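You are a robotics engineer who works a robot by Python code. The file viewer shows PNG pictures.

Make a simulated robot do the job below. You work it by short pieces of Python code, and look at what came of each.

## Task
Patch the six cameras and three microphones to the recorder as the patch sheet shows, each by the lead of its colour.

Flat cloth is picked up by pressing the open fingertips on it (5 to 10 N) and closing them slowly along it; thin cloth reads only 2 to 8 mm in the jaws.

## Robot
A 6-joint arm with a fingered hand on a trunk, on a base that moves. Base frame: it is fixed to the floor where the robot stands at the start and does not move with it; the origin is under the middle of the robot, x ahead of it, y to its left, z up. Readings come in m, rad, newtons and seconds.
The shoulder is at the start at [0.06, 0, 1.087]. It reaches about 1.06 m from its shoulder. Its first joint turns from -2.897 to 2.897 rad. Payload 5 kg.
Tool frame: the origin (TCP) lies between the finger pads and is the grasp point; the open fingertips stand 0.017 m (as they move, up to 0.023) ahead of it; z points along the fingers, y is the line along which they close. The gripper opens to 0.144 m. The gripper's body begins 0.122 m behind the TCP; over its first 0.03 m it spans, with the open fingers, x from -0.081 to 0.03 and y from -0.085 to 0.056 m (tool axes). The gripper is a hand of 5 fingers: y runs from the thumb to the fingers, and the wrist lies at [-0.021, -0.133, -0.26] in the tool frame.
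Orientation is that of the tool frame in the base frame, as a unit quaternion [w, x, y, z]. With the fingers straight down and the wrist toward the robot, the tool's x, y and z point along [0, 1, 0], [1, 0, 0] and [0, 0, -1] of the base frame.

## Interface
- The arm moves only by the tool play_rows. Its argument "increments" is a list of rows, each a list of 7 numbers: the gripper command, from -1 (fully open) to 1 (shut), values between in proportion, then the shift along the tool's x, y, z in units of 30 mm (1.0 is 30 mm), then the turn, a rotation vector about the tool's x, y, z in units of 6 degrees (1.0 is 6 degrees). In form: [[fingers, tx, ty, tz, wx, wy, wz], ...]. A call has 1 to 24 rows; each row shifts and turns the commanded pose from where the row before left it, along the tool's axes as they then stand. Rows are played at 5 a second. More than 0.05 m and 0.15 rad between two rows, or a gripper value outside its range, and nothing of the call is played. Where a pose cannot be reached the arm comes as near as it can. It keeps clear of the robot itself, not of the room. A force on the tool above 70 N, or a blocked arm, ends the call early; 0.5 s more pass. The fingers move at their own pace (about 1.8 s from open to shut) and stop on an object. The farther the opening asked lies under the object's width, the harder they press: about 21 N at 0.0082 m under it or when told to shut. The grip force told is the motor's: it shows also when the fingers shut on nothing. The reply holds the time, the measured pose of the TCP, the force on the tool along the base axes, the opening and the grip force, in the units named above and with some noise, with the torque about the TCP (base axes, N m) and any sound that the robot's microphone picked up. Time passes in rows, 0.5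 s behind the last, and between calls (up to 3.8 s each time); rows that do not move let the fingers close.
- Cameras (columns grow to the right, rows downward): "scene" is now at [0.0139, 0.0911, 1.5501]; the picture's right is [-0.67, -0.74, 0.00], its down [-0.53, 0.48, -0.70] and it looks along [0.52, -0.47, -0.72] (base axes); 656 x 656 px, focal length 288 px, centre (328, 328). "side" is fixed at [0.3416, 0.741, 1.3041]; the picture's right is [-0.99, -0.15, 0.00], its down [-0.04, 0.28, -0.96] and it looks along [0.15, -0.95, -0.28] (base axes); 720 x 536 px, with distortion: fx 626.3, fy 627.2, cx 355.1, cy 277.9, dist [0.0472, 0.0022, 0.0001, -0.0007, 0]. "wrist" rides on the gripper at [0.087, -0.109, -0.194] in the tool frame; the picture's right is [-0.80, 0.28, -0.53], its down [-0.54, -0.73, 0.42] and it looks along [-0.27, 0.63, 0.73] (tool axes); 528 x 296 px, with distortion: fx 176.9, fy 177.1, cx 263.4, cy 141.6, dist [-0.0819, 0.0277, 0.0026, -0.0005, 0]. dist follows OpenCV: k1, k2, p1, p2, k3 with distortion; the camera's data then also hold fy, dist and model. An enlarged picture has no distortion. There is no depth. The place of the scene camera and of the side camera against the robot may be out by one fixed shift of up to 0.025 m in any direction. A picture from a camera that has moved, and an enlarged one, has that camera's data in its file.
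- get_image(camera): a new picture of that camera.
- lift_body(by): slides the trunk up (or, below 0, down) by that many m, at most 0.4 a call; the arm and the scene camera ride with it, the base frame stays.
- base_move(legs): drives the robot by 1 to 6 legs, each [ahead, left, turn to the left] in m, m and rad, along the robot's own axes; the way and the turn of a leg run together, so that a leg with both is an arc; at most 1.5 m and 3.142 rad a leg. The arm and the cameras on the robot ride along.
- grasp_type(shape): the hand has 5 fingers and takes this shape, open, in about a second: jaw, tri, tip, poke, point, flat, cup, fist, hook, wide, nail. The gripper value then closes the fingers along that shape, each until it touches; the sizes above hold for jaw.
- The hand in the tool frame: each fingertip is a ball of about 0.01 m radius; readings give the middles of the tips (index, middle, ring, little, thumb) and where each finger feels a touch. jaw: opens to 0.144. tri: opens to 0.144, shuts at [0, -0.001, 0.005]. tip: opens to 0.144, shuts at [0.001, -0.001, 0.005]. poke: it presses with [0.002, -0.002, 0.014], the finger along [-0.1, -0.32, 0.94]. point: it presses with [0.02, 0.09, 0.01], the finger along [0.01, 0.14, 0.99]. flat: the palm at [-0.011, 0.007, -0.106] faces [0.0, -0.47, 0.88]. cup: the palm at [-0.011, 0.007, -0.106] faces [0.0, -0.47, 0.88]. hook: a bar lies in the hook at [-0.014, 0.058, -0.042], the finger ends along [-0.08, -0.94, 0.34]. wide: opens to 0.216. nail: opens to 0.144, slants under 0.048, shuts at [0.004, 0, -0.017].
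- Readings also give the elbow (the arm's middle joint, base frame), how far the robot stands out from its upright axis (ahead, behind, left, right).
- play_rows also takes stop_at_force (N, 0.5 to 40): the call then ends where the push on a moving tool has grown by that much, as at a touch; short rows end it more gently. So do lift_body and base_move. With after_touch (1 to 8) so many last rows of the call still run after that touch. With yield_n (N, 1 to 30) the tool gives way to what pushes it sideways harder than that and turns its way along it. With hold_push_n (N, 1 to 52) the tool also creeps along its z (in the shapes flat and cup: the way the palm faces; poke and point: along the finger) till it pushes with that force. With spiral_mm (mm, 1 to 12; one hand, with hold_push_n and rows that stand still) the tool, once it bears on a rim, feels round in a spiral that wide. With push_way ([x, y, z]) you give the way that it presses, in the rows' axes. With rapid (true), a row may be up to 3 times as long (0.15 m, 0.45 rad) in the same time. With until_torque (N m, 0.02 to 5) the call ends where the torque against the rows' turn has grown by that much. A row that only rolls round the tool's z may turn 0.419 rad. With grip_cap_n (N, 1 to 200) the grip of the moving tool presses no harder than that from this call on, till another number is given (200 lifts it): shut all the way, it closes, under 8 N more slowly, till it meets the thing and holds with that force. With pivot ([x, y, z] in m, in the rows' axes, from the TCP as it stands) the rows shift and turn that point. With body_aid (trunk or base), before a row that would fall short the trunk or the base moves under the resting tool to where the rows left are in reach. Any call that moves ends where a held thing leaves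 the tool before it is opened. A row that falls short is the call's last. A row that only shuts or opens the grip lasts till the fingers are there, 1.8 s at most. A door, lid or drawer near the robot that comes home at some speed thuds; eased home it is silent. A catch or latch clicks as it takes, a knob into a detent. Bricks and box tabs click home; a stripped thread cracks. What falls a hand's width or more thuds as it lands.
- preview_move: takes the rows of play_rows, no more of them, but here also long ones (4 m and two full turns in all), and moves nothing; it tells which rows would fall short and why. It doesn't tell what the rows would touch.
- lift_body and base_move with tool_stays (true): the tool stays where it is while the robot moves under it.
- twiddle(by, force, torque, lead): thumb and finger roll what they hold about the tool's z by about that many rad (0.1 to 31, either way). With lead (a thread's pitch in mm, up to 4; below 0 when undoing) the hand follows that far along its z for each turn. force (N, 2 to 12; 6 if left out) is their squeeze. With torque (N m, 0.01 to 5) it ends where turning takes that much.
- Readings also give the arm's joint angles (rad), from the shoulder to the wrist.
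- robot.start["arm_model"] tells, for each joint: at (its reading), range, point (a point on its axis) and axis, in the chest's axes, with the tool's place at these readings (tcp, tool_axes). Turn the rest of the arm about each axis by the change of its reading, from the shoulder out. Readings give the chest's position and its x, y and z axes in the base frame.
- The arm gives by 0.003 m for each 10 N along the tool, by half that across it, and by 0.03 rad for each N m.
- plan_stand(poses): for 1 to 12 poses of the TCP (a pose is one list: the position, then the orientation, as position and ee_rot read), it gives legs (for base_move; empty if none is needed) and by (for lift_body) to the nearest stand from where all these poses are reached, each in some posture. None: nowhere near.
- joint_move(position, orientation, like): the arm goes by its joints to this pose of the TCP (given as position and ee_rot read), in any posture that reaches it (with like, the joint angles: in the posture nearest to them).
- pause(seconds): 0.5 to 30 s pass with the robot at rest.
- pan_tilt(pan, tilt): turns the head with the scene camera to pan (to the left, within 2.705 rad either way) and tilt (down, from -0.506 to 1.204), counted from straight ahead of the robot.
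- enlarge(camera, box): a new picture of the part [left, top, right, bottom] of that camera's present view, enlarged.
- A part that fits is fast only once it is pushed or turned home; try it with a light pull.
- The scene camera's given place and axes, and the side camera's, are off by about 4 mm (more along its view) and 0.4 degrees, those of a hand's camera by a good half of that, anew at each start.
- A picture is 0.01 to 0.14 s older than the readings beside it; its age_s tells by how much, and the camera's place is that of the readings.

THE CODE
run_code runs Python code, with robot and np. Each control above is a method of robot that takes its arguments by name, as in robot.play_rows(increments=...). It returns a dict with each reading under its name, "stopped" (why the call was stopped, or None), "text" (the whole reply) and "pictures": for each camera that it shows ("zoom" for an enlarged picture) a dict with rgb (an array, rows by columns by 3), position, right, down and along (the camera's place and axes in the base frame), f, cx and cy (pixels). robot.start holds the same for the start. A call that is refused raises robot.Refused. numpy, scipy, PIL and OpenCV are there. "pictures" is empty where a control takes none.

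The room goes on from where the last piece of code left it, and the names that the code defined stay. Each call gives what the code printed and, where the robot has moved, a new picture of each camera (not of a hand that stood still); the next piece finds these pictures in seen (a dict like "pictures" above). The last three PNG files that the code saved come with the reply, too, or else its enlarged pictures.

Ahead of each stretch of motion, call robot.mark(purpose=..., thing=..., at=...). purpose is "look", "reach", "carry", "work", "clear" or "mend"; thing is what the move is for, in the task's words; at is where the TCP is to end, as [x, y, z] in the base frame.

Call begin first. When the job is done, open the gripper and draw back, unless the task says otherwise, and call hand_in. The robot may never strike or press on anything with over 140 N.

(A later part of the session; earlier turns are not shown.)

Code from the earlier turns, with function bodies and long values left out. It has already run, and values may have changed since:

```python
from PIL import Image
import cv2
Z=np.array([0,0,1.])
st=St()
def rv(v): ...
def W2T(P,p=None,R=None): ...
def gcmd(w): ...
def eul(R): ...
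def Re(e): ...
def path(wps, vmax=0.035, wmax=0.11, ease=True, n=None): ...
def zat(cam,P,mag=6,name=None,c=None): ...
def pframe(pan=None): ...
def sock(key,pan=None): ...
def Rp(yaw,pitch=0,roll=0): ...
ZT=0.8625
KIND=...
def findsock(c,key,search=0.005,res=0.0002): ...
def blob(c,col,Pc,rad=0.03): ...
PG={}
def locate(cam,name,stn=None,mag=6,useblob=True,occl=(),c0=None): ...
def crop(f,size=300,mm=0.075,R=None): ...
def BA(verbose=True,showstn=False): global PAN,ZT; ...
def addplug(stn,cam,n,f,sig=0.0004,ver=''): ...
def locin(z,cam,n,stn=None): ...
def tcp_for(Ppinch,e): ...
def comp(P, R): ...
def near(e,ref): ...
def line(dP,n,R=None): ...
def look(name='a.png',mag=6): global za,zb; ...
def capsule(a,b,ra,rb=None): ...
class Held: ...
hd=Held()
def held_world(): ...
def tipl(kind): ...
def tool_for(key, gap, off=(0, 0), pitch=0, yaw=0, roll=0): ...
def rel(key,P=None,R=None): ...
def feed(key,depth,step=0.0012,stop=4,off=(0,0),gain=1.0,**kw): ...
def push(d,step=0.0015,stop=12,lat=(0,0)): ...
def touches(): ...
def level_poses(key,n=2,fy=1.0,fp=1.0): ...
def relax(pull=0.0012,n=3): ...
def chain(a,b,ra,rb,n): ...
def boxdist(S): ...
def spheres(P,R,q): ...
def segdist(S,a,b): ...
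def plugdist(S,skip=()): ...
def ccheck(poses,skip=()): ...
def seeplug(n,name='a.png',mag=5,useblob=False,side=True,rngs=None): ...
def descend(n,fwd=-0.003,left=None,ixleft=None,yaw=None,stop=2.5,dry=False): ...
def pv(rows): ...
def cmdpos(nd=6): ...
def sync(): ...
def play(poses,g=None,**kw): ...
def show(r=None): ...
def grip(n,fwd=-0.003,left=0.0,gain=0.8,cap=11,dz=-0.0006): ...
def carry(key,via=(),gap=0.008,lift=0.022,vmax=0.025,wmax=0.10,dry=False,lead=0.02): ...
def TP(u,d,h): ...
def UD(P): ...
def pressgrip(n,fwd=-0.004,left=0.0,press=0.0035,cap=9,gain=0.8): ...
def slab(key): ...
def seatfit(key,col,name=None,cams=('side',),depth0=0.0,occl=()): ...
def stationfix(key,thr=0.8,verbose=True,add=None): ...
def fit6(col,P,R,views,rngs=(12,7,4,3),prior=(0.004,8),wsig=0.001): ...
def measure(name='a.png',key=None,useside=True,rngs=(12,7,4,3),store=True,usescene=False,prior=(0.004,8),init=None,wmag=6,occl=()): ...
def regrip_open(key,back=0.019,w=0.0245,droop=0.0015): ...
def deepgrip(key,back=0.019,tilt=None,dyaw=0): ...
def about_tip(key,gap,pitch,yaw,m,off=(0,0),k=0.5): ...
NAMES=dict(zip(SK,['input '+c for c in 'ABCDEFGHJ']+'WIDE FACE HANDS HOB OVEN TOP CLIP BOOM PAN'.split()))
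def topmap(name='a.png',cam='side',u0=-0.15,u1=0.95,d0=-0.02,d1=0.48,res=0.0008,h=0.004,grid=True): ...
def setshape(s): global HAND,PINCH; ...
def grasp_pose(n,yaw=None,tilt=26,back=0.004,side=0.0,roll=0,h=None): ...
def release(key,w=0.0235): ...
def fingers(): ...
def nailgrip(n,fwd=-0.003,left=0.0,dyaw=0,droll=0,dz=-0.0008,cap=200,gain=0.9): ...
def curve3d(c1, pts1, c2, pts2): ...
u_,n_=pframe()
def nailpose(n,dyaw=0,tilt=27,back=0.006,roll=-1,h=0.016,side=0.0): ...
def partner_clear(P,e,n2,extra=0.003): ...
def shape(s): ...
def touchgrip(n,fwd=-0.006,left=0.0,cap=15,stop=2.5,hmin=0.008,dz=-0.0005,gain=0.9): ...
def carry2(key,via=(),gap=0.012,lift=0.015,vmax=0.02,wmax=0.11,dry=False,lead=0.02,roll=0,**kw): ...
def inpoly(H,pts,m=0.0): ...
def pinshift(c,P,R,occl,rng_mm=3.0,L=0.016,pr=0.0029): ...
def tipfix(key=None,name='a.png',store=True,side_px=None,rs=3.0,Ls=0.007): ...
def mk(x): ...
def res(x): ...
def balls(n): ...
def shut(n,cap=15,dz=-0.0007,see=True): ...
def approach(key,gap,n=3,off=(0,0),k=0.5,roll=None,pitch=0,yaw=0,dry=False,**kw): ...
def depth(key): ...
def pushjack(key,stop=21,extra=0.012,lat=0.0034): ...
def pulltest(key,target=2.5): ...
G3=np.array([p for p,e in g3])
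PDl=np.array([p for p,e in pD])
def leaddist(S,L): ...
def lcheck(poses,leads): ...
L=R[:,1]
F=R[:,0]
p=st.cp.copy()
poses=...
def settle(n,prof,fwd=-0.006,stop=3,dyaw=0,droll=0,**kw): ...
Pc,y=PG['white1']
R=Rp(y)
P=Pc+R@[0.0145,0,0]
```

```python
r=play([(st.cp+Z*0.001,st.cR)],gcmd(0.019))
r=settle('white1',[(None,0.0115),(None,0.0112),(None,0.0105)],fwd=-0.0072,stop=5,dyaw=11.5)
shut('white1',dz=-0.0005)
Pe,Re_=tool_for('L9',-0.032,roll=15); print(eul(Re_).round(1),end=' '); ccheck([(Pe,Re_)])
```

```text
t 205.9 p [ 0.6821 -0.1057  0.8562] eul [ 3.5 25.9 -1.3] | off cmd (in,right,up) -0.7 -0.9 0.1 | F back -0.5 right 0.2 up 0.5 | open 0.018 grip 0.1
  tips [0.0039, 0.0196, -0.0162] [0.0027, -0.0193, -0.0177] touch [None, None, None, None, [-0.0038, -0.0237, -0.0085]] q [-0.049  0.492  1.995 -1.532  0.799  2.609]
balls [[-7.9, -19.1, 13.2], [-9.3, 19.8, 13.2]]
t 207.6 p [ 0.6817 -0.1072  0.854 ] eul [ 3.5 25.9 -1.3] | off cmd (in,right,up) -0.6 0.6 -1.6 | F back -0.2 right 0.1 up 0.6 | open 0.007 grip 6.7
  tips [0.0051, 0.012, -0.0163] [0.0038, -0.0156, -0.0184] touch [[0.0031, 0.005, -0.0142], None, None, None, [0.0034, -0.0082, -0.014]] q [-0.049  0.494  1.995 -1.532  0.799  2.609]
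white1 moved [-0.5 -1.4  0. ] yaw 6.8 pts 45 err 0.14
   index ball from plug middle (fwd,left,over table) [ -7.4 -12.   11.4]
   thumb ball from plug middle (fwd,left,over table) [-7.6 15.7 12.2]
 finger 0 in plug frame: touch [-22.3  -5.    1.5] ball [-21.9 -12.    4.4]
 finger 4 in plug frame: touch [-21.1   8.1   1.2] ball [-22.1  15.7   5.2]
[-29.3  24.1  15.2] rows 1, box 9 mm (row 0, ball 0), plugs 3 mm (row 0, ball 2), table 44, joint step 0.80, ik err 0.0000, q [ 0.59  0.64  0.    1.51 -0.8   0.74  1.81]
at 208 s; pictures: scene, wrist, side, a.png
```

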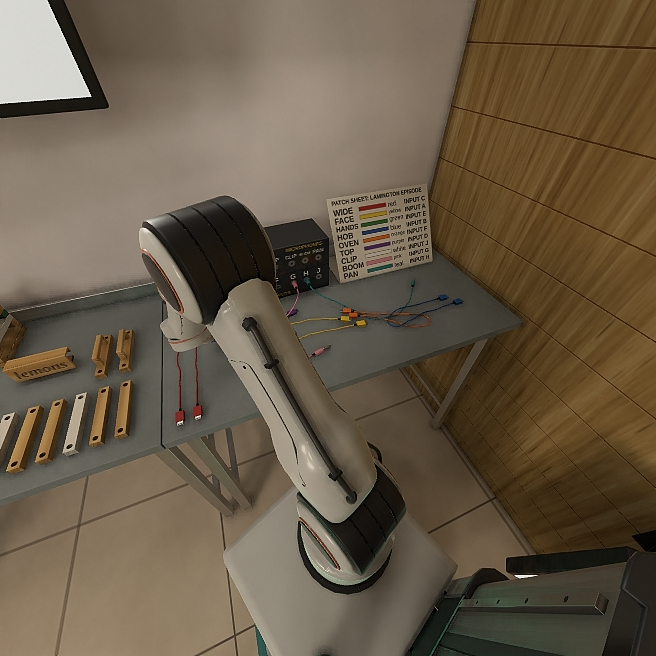

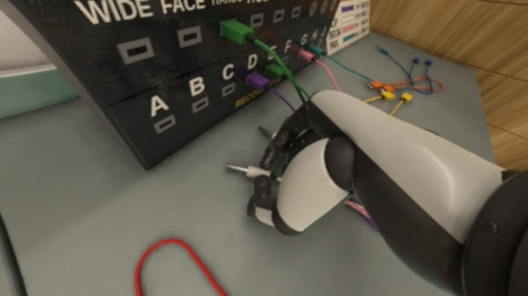

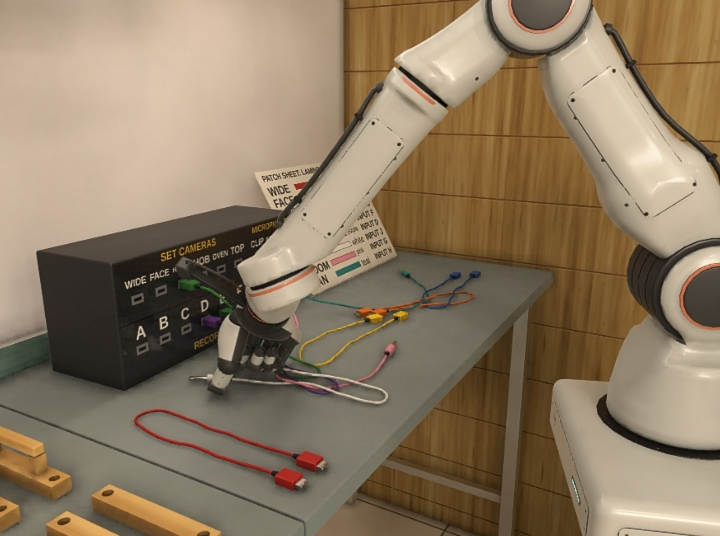

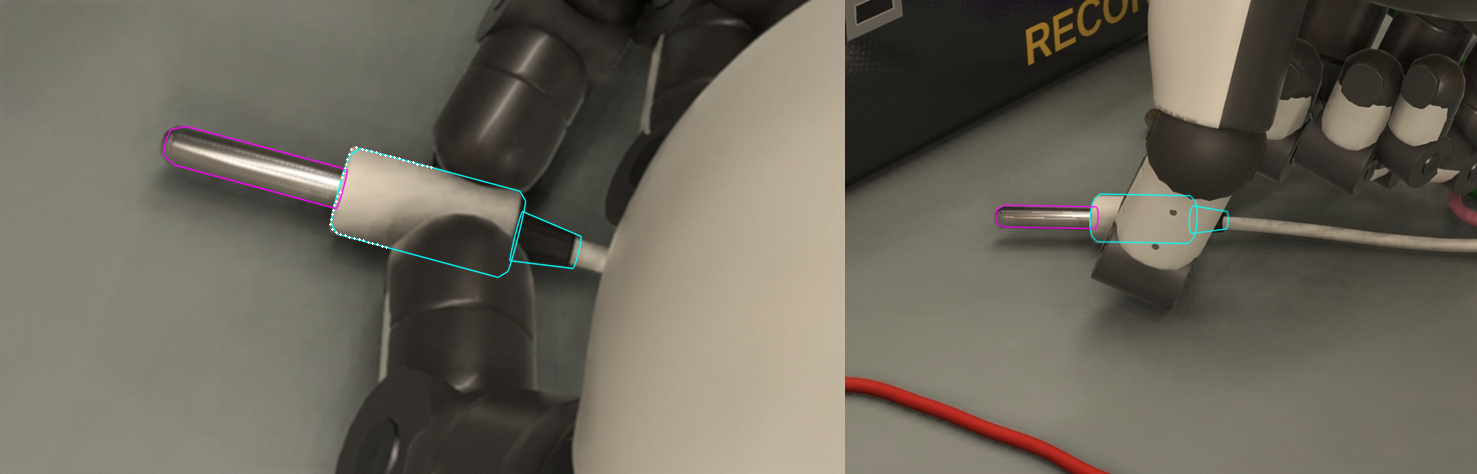

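```python
def lift_carry(key,via,**kw):
    p0=st.cp.copy(); pre=[(p0+Z*0.004,st.cR),(p0+Z*0.011,st.cR)]; st.cp=pre[-1][0]
    try: poses=pre+carry2(key,via=via,lift=0,dry=True,**kw)
    finally: st.cp=p0
    return poses
hd.p=hd.p+hd.R@[0,0.001,0]
Pt,Rt=tool_for('L9',0.012,roll=16)
robot.mark(purpose='carry',thing='white lead, first plug to input J',at=list(Pt))
poses=lift_carry('L9',[(TP(0.085,0.125,0.045),[2,26,0]),(TP(0.14,0.185,0.08),[-6,26,0]),(TP(0.30,0.18,0.085),[-20,25,7]),(TP(0.42,0.125,0.065),[-28,24,14])],gap=0.012,roll=16,vmax=0.024,lead=0.022)
lcheck(poses[:14],[G3,PDl])
r=play(poses); show()
measure('b.png',key='L9',prior=(0.003,4)); tipfix('L9'); touches()
```

```text
rows 24, box 53 mm (row 23, ball 0), plugs 20 mm (row 23, ball 2), table 22, joint step 0.08, ik err 0.0001, q [ 0.62  0.54  0.    1.67 -0.79  0.66  1.84]
end [0.434 0.06  0.042] [-29.8  23.9  16.2]
leads [[-4, 2], [-8, 7], [-6, 15], [-7, 31], [10, 48], [24, 54], [37, 60], [52, 64], [61, 69], [68, 74], [74, 77], [76, 83], [80, 90], [86, 98]]
t 213.8 p [ 0.612  -0.4462  0.9023] eul [-29.8  23.8  16.1] | off cmd (in,right,up) -0.6 -0.4 0.2 | F back 0.3 right 0.1 up -0.4 | open 0.0057 grip 6.8
  tips [0.005, 0.012, -0.0152] [0.0031, -0.0156, -0.0186] touch [[0.0041, 0.0057, -0.0137], None, None, None, [0.003, -0.0072, -0.014]] q [ 0.62   0.538  1.674 -0.798  0.665  1.85 ]
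station fix [0.3 0.3 0.3 1.6 0.2 2.9] ['L9', 'U7', 'U8', 'U9'] [('L7', 74)]
plug in tool [20.   1.7  0.9] ypr in grip [2.5 2.2 1.1] pts [39, 13] err mm 0.09 wrist shift [-0.1 -0.   0. ]
tip vs L9: right 3.4 up -5.3 gap 12.9 mm | yaw -1.7 pitch 0.5 roll 15.9
tip shift wrist [ 0.4 -0.5] side [ 1.8 -0.9] score 0.029 miss 1.3 mm
tip vs L9: right 3.7 up -4.2 gap 13.4 mm | yaw -2.0 pitch 1.6 roll 15.9
 finger 0 in plug frame: touch [-20.2  -2.9   6.5] ball [-20.2  -9.2   8.4]
 finger 4 in plug frame: touch [-20.8  10.    6. ] ball [-22.2  18.5  10.1]
at 214 s; pictures: scene, wrist, side, b.png, a.png
```

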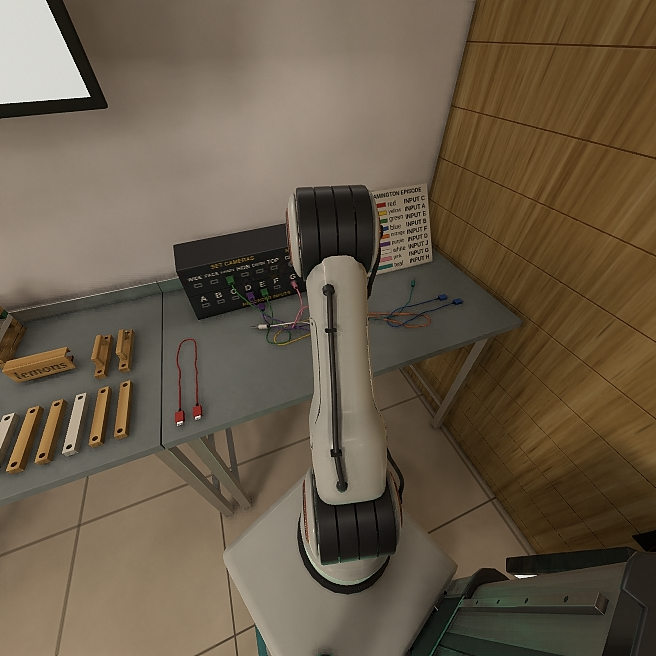

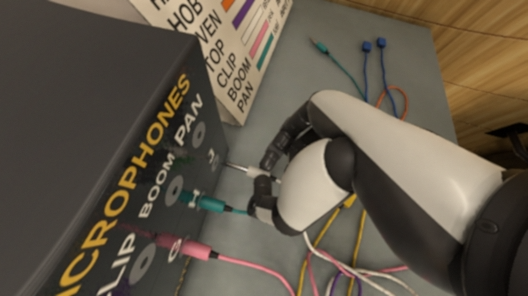

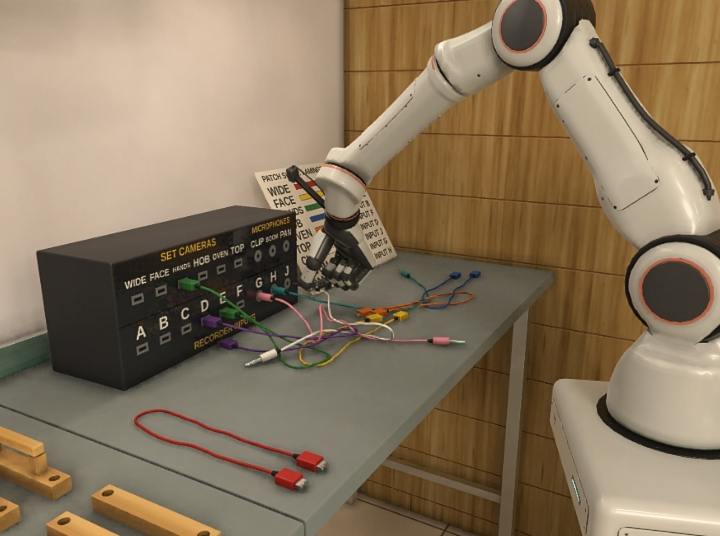

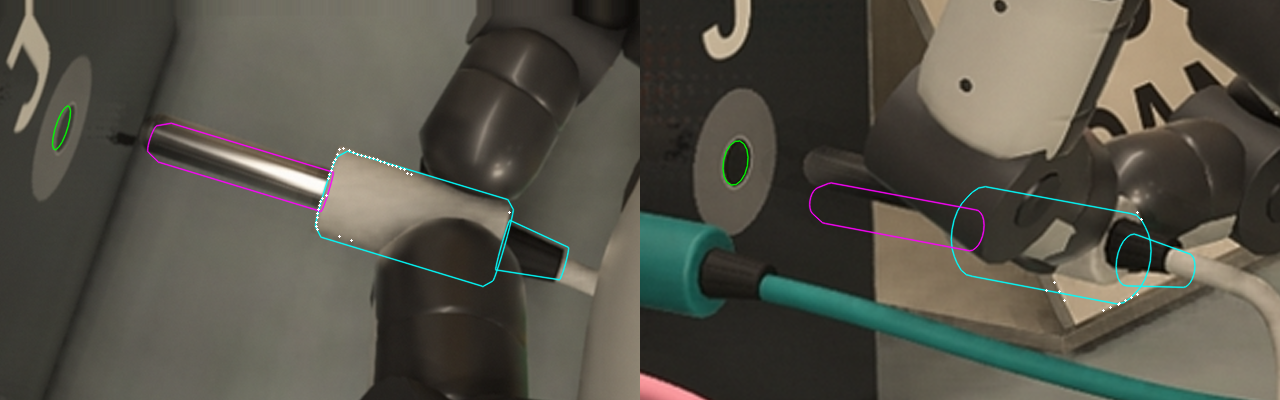

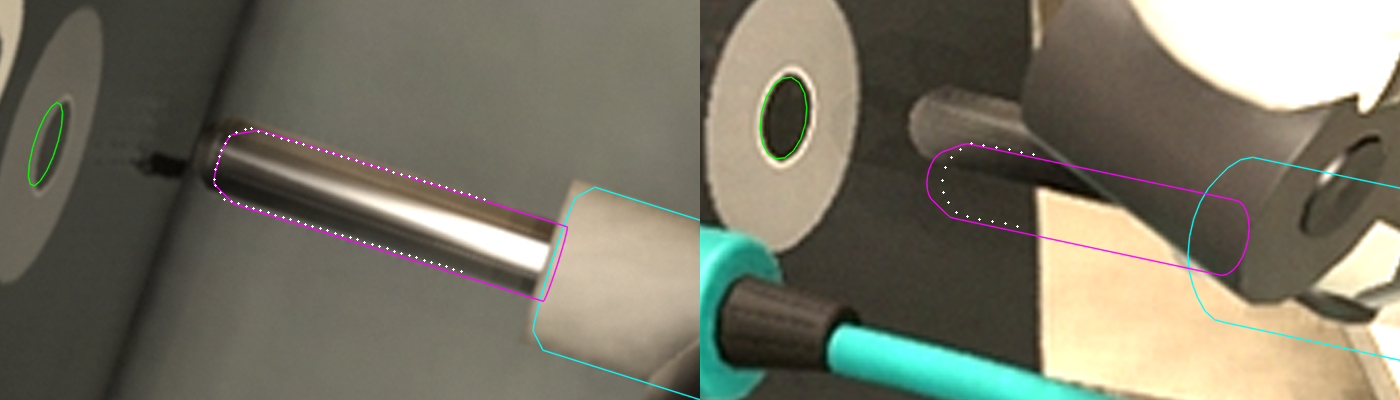

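```python
P,R=held_world()
hd.p=np.array([0.0225,-0.002,-0.004]); R0=rv(np.cross(R[:,0],R[:,0]+Z*0.03))@R; hd.R=st.R.T@R0
measure('b.png',key='L9',prior=(0.0015,3),useside=False); tipfix('L9',rs=3.0); touches()
```

```text
station fix [ 0.4  0.5 -0.   0.3 -0.4  1.6] ['L9', 'U7', 'U8', 'U9'] [('L7', 74)]
plug in tool [22.3 -1.6 -4. ] ypr in grip [3.9 6.1 0.9] pts [38] err mm 0.07 wrist shift [0. 0. 0.]
tip vs L9: right 1.3 up 2.9 gap 12.9 mm | yaw -1.3 pitch 4.7 roll 15.8
tip shift wrist [ 0.7 -0.5] side [0.2 1.4] score 0.070 miss 0.5 mm
tip vs L9: right 2.5 up 1.0 gap 13.0 mm | yaw -2.5 pitch 2.8 roll 15.9
 finger 0 in plug frame: touch [-20.6  -5.7   2.8] ball [-20.6 -11.9   4.7]
 finger 4 in plug frame: touch [-21.3   7.3   2.4] ball [-22.6  15.8   6.5]
at 214 s; pictures: b.png, a.png
```

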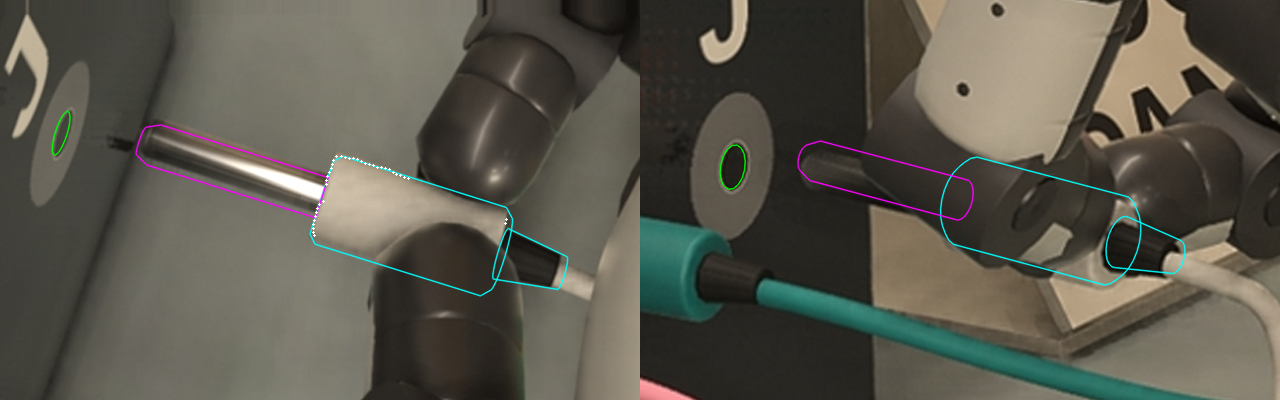

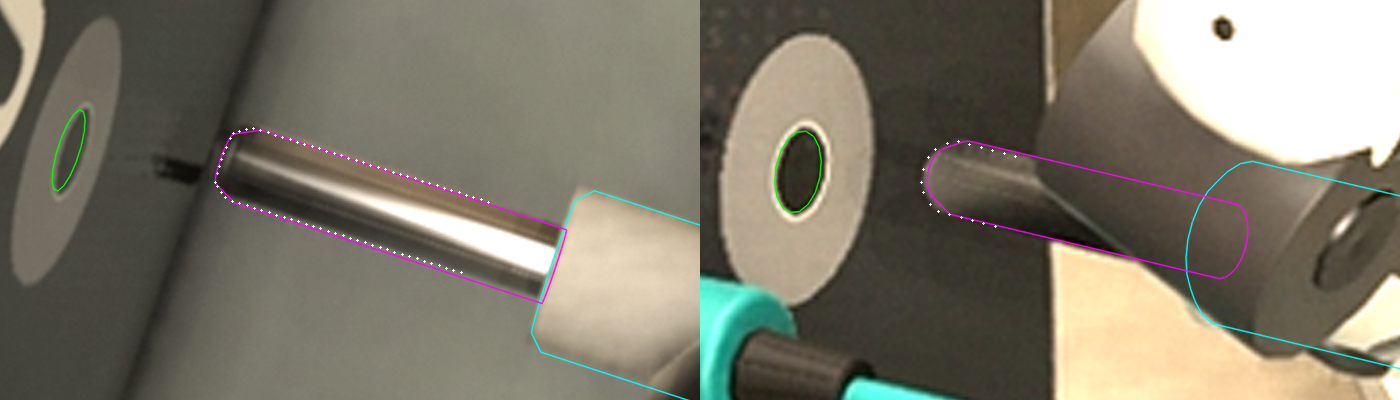

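```python
approach('L9',0.004,pitch=0.5,off=(0.0002,0))
measure('b.png',key='L9',prior=(0.001,2),useside=False); tipfix('L9',Ls=0.007,rs=1.5); touches()
z1=zat('side',TP(0.3,0.17,0.03),2.8); Image.fromarray(cv2.resize(z1['rgb'],None,fx=1.6,fy=1.6,interpolation=cv2.INTER_CUBIC)).save('c.png')
```

```text
seated: [-27.3  21.6  16. ] rows 1, box 9 mm (row 0, ball 0), plugs 5 mm (row 0, ball 2), table 44, joint step 0.21, ik err 0.0000, q [ 0.61  0.65  0.    1.47 -0.73  0.78  1.67]
t 215.4 p [ 0.6198 -0.4486  0.9052] eul [-27.2  21.8  16.1] | off cmd (in,right,up) -0.4 -0.2 2.2 | F back 0.1 right -0.3 up 0.7 | open 0.0052 grip 7.1
  tips [0.0049, 0.0119, -0.0152] [0.0031, -0.0156, -0.0186] touch [[0.0046, 0.0053, -0.0144], None, None, None, [0.0036, -0.0068, -0.0144]] q [ 0.623  0.564  1.613 -0.738  0.707  1.714]
station fix [-0.7  0.1  1.3 -0.3  0.2  0.5] ['L9', 'U7', 'U8', 'U9'] [('L7', 74)]
plug in tool [21.3 -3.  -2.4] ypr in grip [3.8 6.5 0.9] pts [41] err mm 0.1 wrist shift [-0.  -0.1  0. ]
tip vs L9: right -2.7 up 2.8 gap 4.3 mm | yaw 1.0 pitch 3.0 roll 16.2
tip shift wrist [ 0.1 -0.4] side [-0.1  0.7] score 0.063 miss 0.3 mm
tip vs L9: right -2.1 up 1.8 gap 4.1 mm | yaw 0.4 pitch 2.0 roll 16.2
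 finger 0 in plug frame: touch [-20.5  -6.7   5.7] ball [-20.9 -13.3   6.7]
 finger 4 in plug frame: touch [-20.8   5.4   5. ] ball [-22.4  14.4   8.6]
at 216 s; pictures: scene, wrist, side, b.png, a.png, c.png
```

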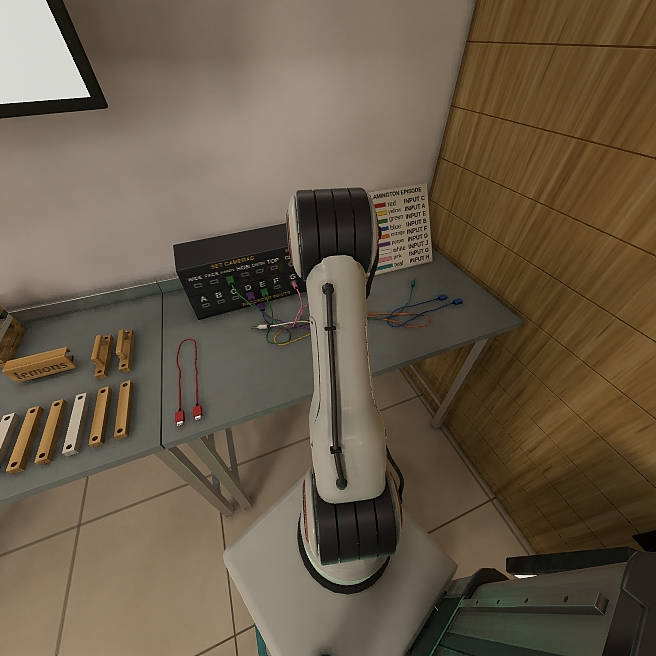

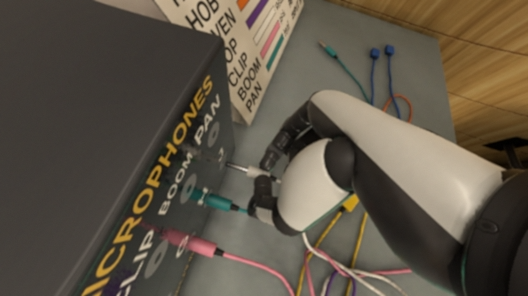

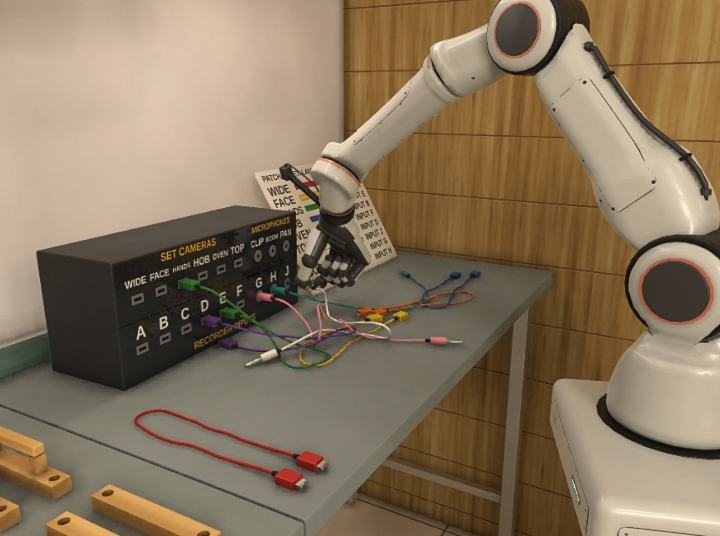

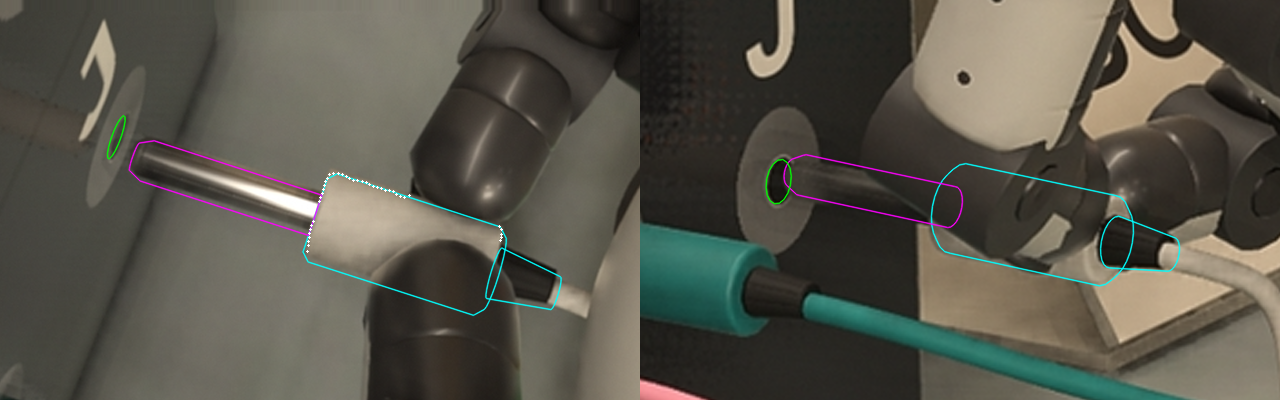

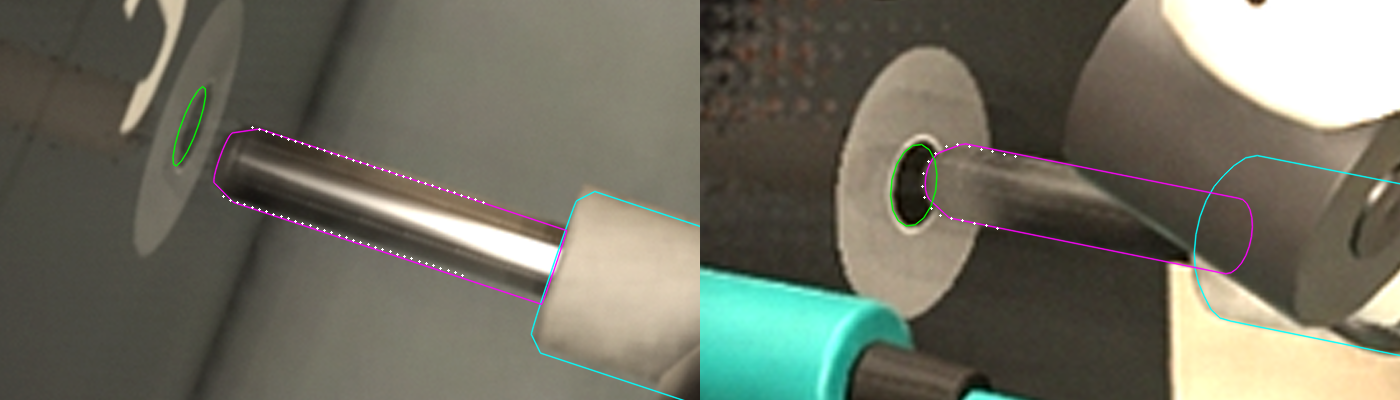

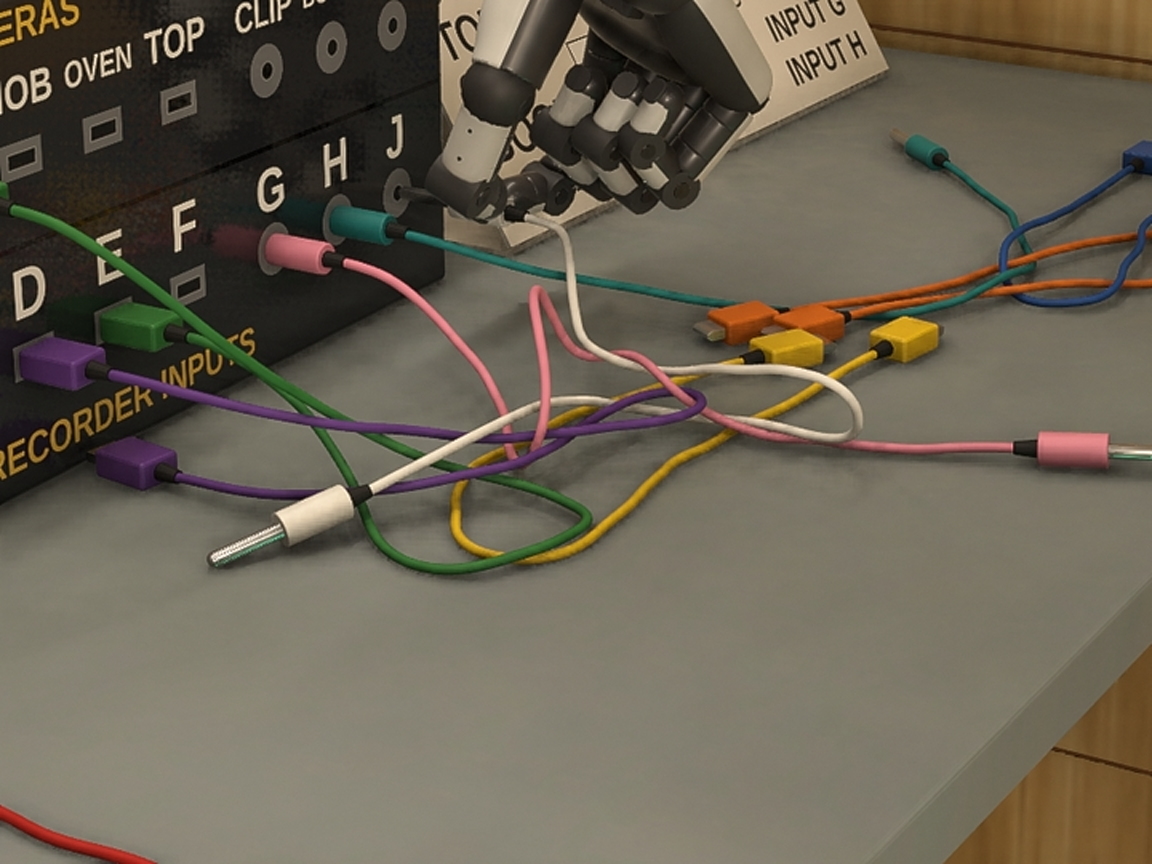

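```python
robot.mark(purpose='work',thing='white plug into input J',at=list(st.p+n_*0.033))
def feed(key,depth_,step=0.003,stop=4,off=(0,0),gain=0.8,**kw):
    P,R=held_world(); u,n=pframe(); tip=P+R@[tipl(KIND[hd.col]),0,0]-sock(key)
    dl=-(u*(tip@u-off[0])+Z*(tip[2]-off[1]))*gain; d0=tip@n; a=[0.0]; first=max(0,-d0-0.0005)
    if first>0.001: a+=list(np.linspace(0,first,1+int(np.ceil(first/0.0022)))[1:])
    rest=depth_-d0-a[-1]; m=max(1,int(np.ceil(rest/step))); a+=list(a[-1]+rest*(np.arange(m)+1)/m)
    return play([(st.cp+dl+n*x,st.cR) for x in a],stop_at_force=stop,**kw)
r=feed('L9',0.009,stop=4,gain=0.85,off=(0.0002,0)); show(); print('depth',depth('L9'))
if depth('L9')>0.005: r=pushjack('L9')
measure('b.png',key='L9',prior=(0.002,2),store=False,useside=False,init=(sock('L9')-n_*max(0,0.029-depth('L9')),held_world()[1])); touches()
```

```text
t 217.4 p [ 0.6323 -0.4549  0.9016] eul [-27.1  21.6  16.2] | off cmd (in,right,up) 0.4 -0.3 0.1 | F back 0.3 right -0.9 up -0.1 | open 0.0051 grip 6.6
  tips [0.0049, 0.0119, -0.0152] [0.0031, -0.0156, -0.0186] touch [[0.0024, 0.0047, -0.0144], None, None, None, [0.0049, -0.0066, -0.0121]] q [ 0.621  0.6    1.56  -0.731  0.724  1.695]
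depth 0.00982562954379639
HEARD snap
t 219.2 p [ 0.6561 -0.4619  0.9036] eul [-27.4  21.5  16.1] | off cmd (in,right,up) -6.0 1.9 1.4 | F back 17.2 right -1.2 up 1.2 | open 0.0062 grip 21.7
  tips [0.0049, 0.0113, -0.0162] [0.001, -0.0147, -0.0195] touch [[0.0007, 0.0051, -0.0108], None, None, None, [0.0007, -0.0072, -0.0129]] q [ 0.606  0.667  1.443 -0.723  0.792  1.656]
depth by hand 34.6
station fix [-0.9 -0.1  0.4 -0.1  1.  -0.1] [] [('L7', 81)]
plug in tool [17.  -2.  -4.4] ypr in grip [3.8 4.7 1. ] pts [13] err mm 0.03 wrist shift [-0.  0.  0.]
tip vs L9: right -1.2 up 0.1 gap -29.7 mm | yaw 1.3 pitch 1.0 roll 16.2
 finger 0 in plug frame: touch [-22.8  -6.5   0.9] ball [-21.2 -12.7   7.6]
 finger 4 in plug frame: touch [-23.    5.8   2.6] ball [-24.7  13.6   8.7]
at 219 s; pictures: scene, wrist, side, b.png
```

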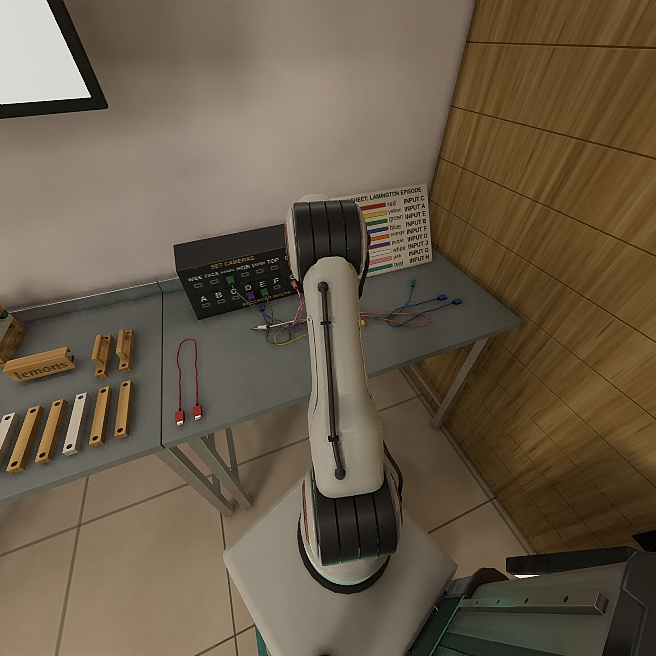

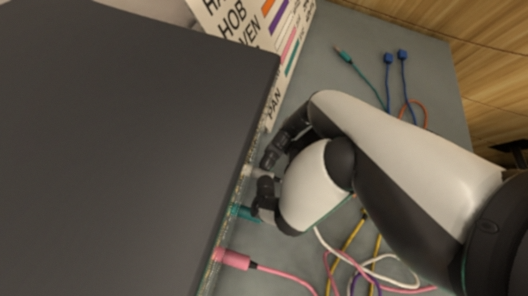

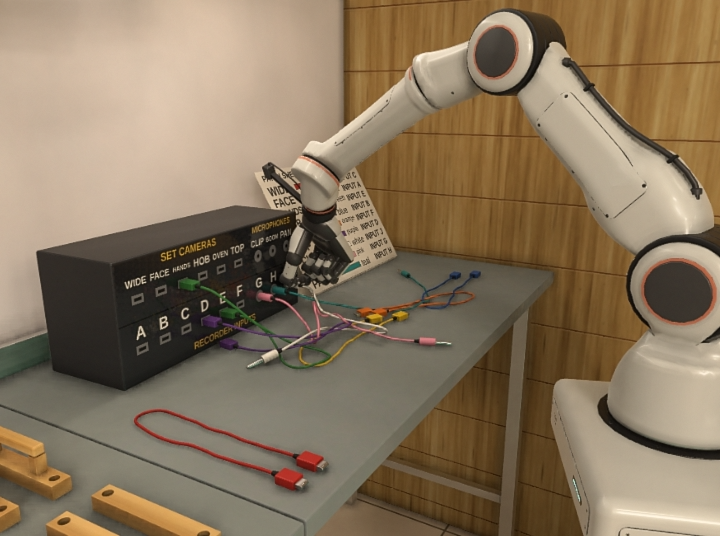

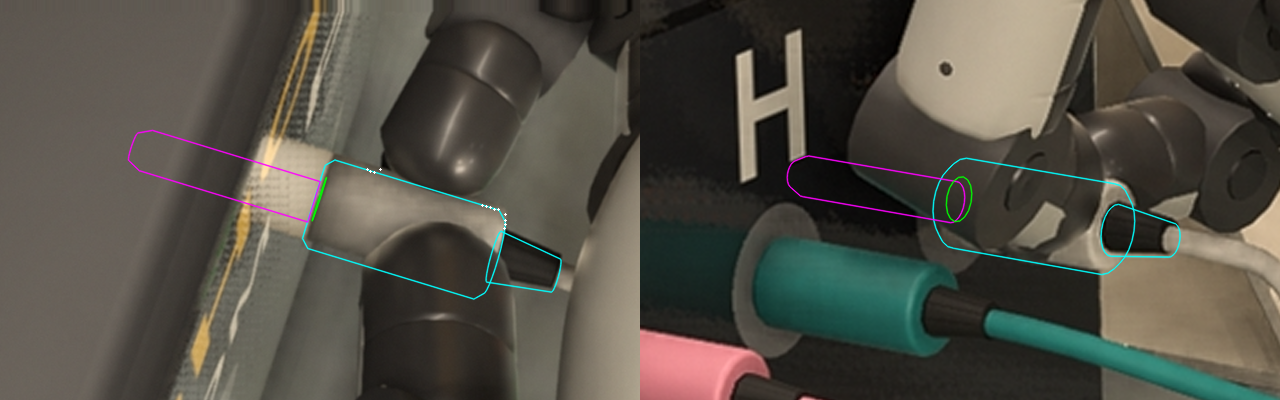

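```python
def pulltest(key,target=2.0):
    u,n=pframe(); f=np.array(st.r.get('mean force',st.r['ft_force'])); fb=-f@n; dp=st.p-st.cp
    robot.mark(purpose='work',thing='light pull on the plug in '+NAMES[key],at=list(st.p))
    d=-n*(fb+target)/((1750 if KIND[hd.col]=='hdmi' else 1900) if fb>10 else 2400)+u*(dp@u)*0.8+Z*(dp[2]*0.5-0.0003)
    poses=line(d,3); poses+=[poses[-1]]*2; r=play(poses); show(); return r
r=pulltest('L9',2.0)
r=release('L9',0.024)
e0=eul(st.cR); p=st.cp
poses=path([(p+Z*0.012-n_*0.003+u_*0.002,e0),(p+Z*0.034-n_*0.015+u_*0.006,e0),(TP(0.50,0.11,0.13),[-36,25,4])],vmax=0.03)
ccheck(poses); r=play(poses); show()
topmap('a.png')
z1=zat('side',TP(0.27,0.17,0.03),3.2); Image.fromarray(cv2.resize(z1['rgb'],None,fx=1.6,fy=1.6,interpolation=cv2.INTER_CUBIC)).save('b.png')
z1=zat('scene',TP(0.25,0.18,0.02),5); Image.fromarray(cv2.resize(z1['rgb'],None,fx=1.5,fy=1.5,interpolation=cv2.INTER_CUBIC)).save('c.png')
```

```text
t 220.5 p [ 0.6549 -0.4613  0.9042] eul [-26.9  21.8  16. ] | off cmd (in,right,up) 2.8 0.2 1.6 | F back -3.9 right -0.3 up -0.6 | open 0.0047 grip 21.0
  tips [0.0049, 0.0113, -0.0162] [0.0002, -0.0156, -0.0177] touch [[0.0007, 0.0053, -0.0111], None, None, None, [-0.0004, -0.0068, -0.0123]] q [ 0.607  0.651  1.466 -0.723  0.775  1.66 ]
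rows 8, box 13 mm (row 0, ball 0), plugs 8 mm (row 0, ball 10), table 53, joint step 0.12, ik err 0.0001, q [ 0.63  0.4   0.    1.7  -1.1   0.95  1.99]
t 224.7 p [ 0.5421 -0.4913  0.9914] eul [-36.   25.4   4.2] | off cmd (in,right,up) -1.6 -0.9 1.7 | F back -0.9 right 0.8 up -1.0 | open 0.024 grip 0.1
  tips [0.0029, 0.0232, -0.0151] [0.0023, -0.0239, -0.0182] touch None q [ 0.627  0.386  1.712 -1.101  0.939  1.993]
at 225 s; pictures: scene, wrist, side, a.png, b.png, c.png
```

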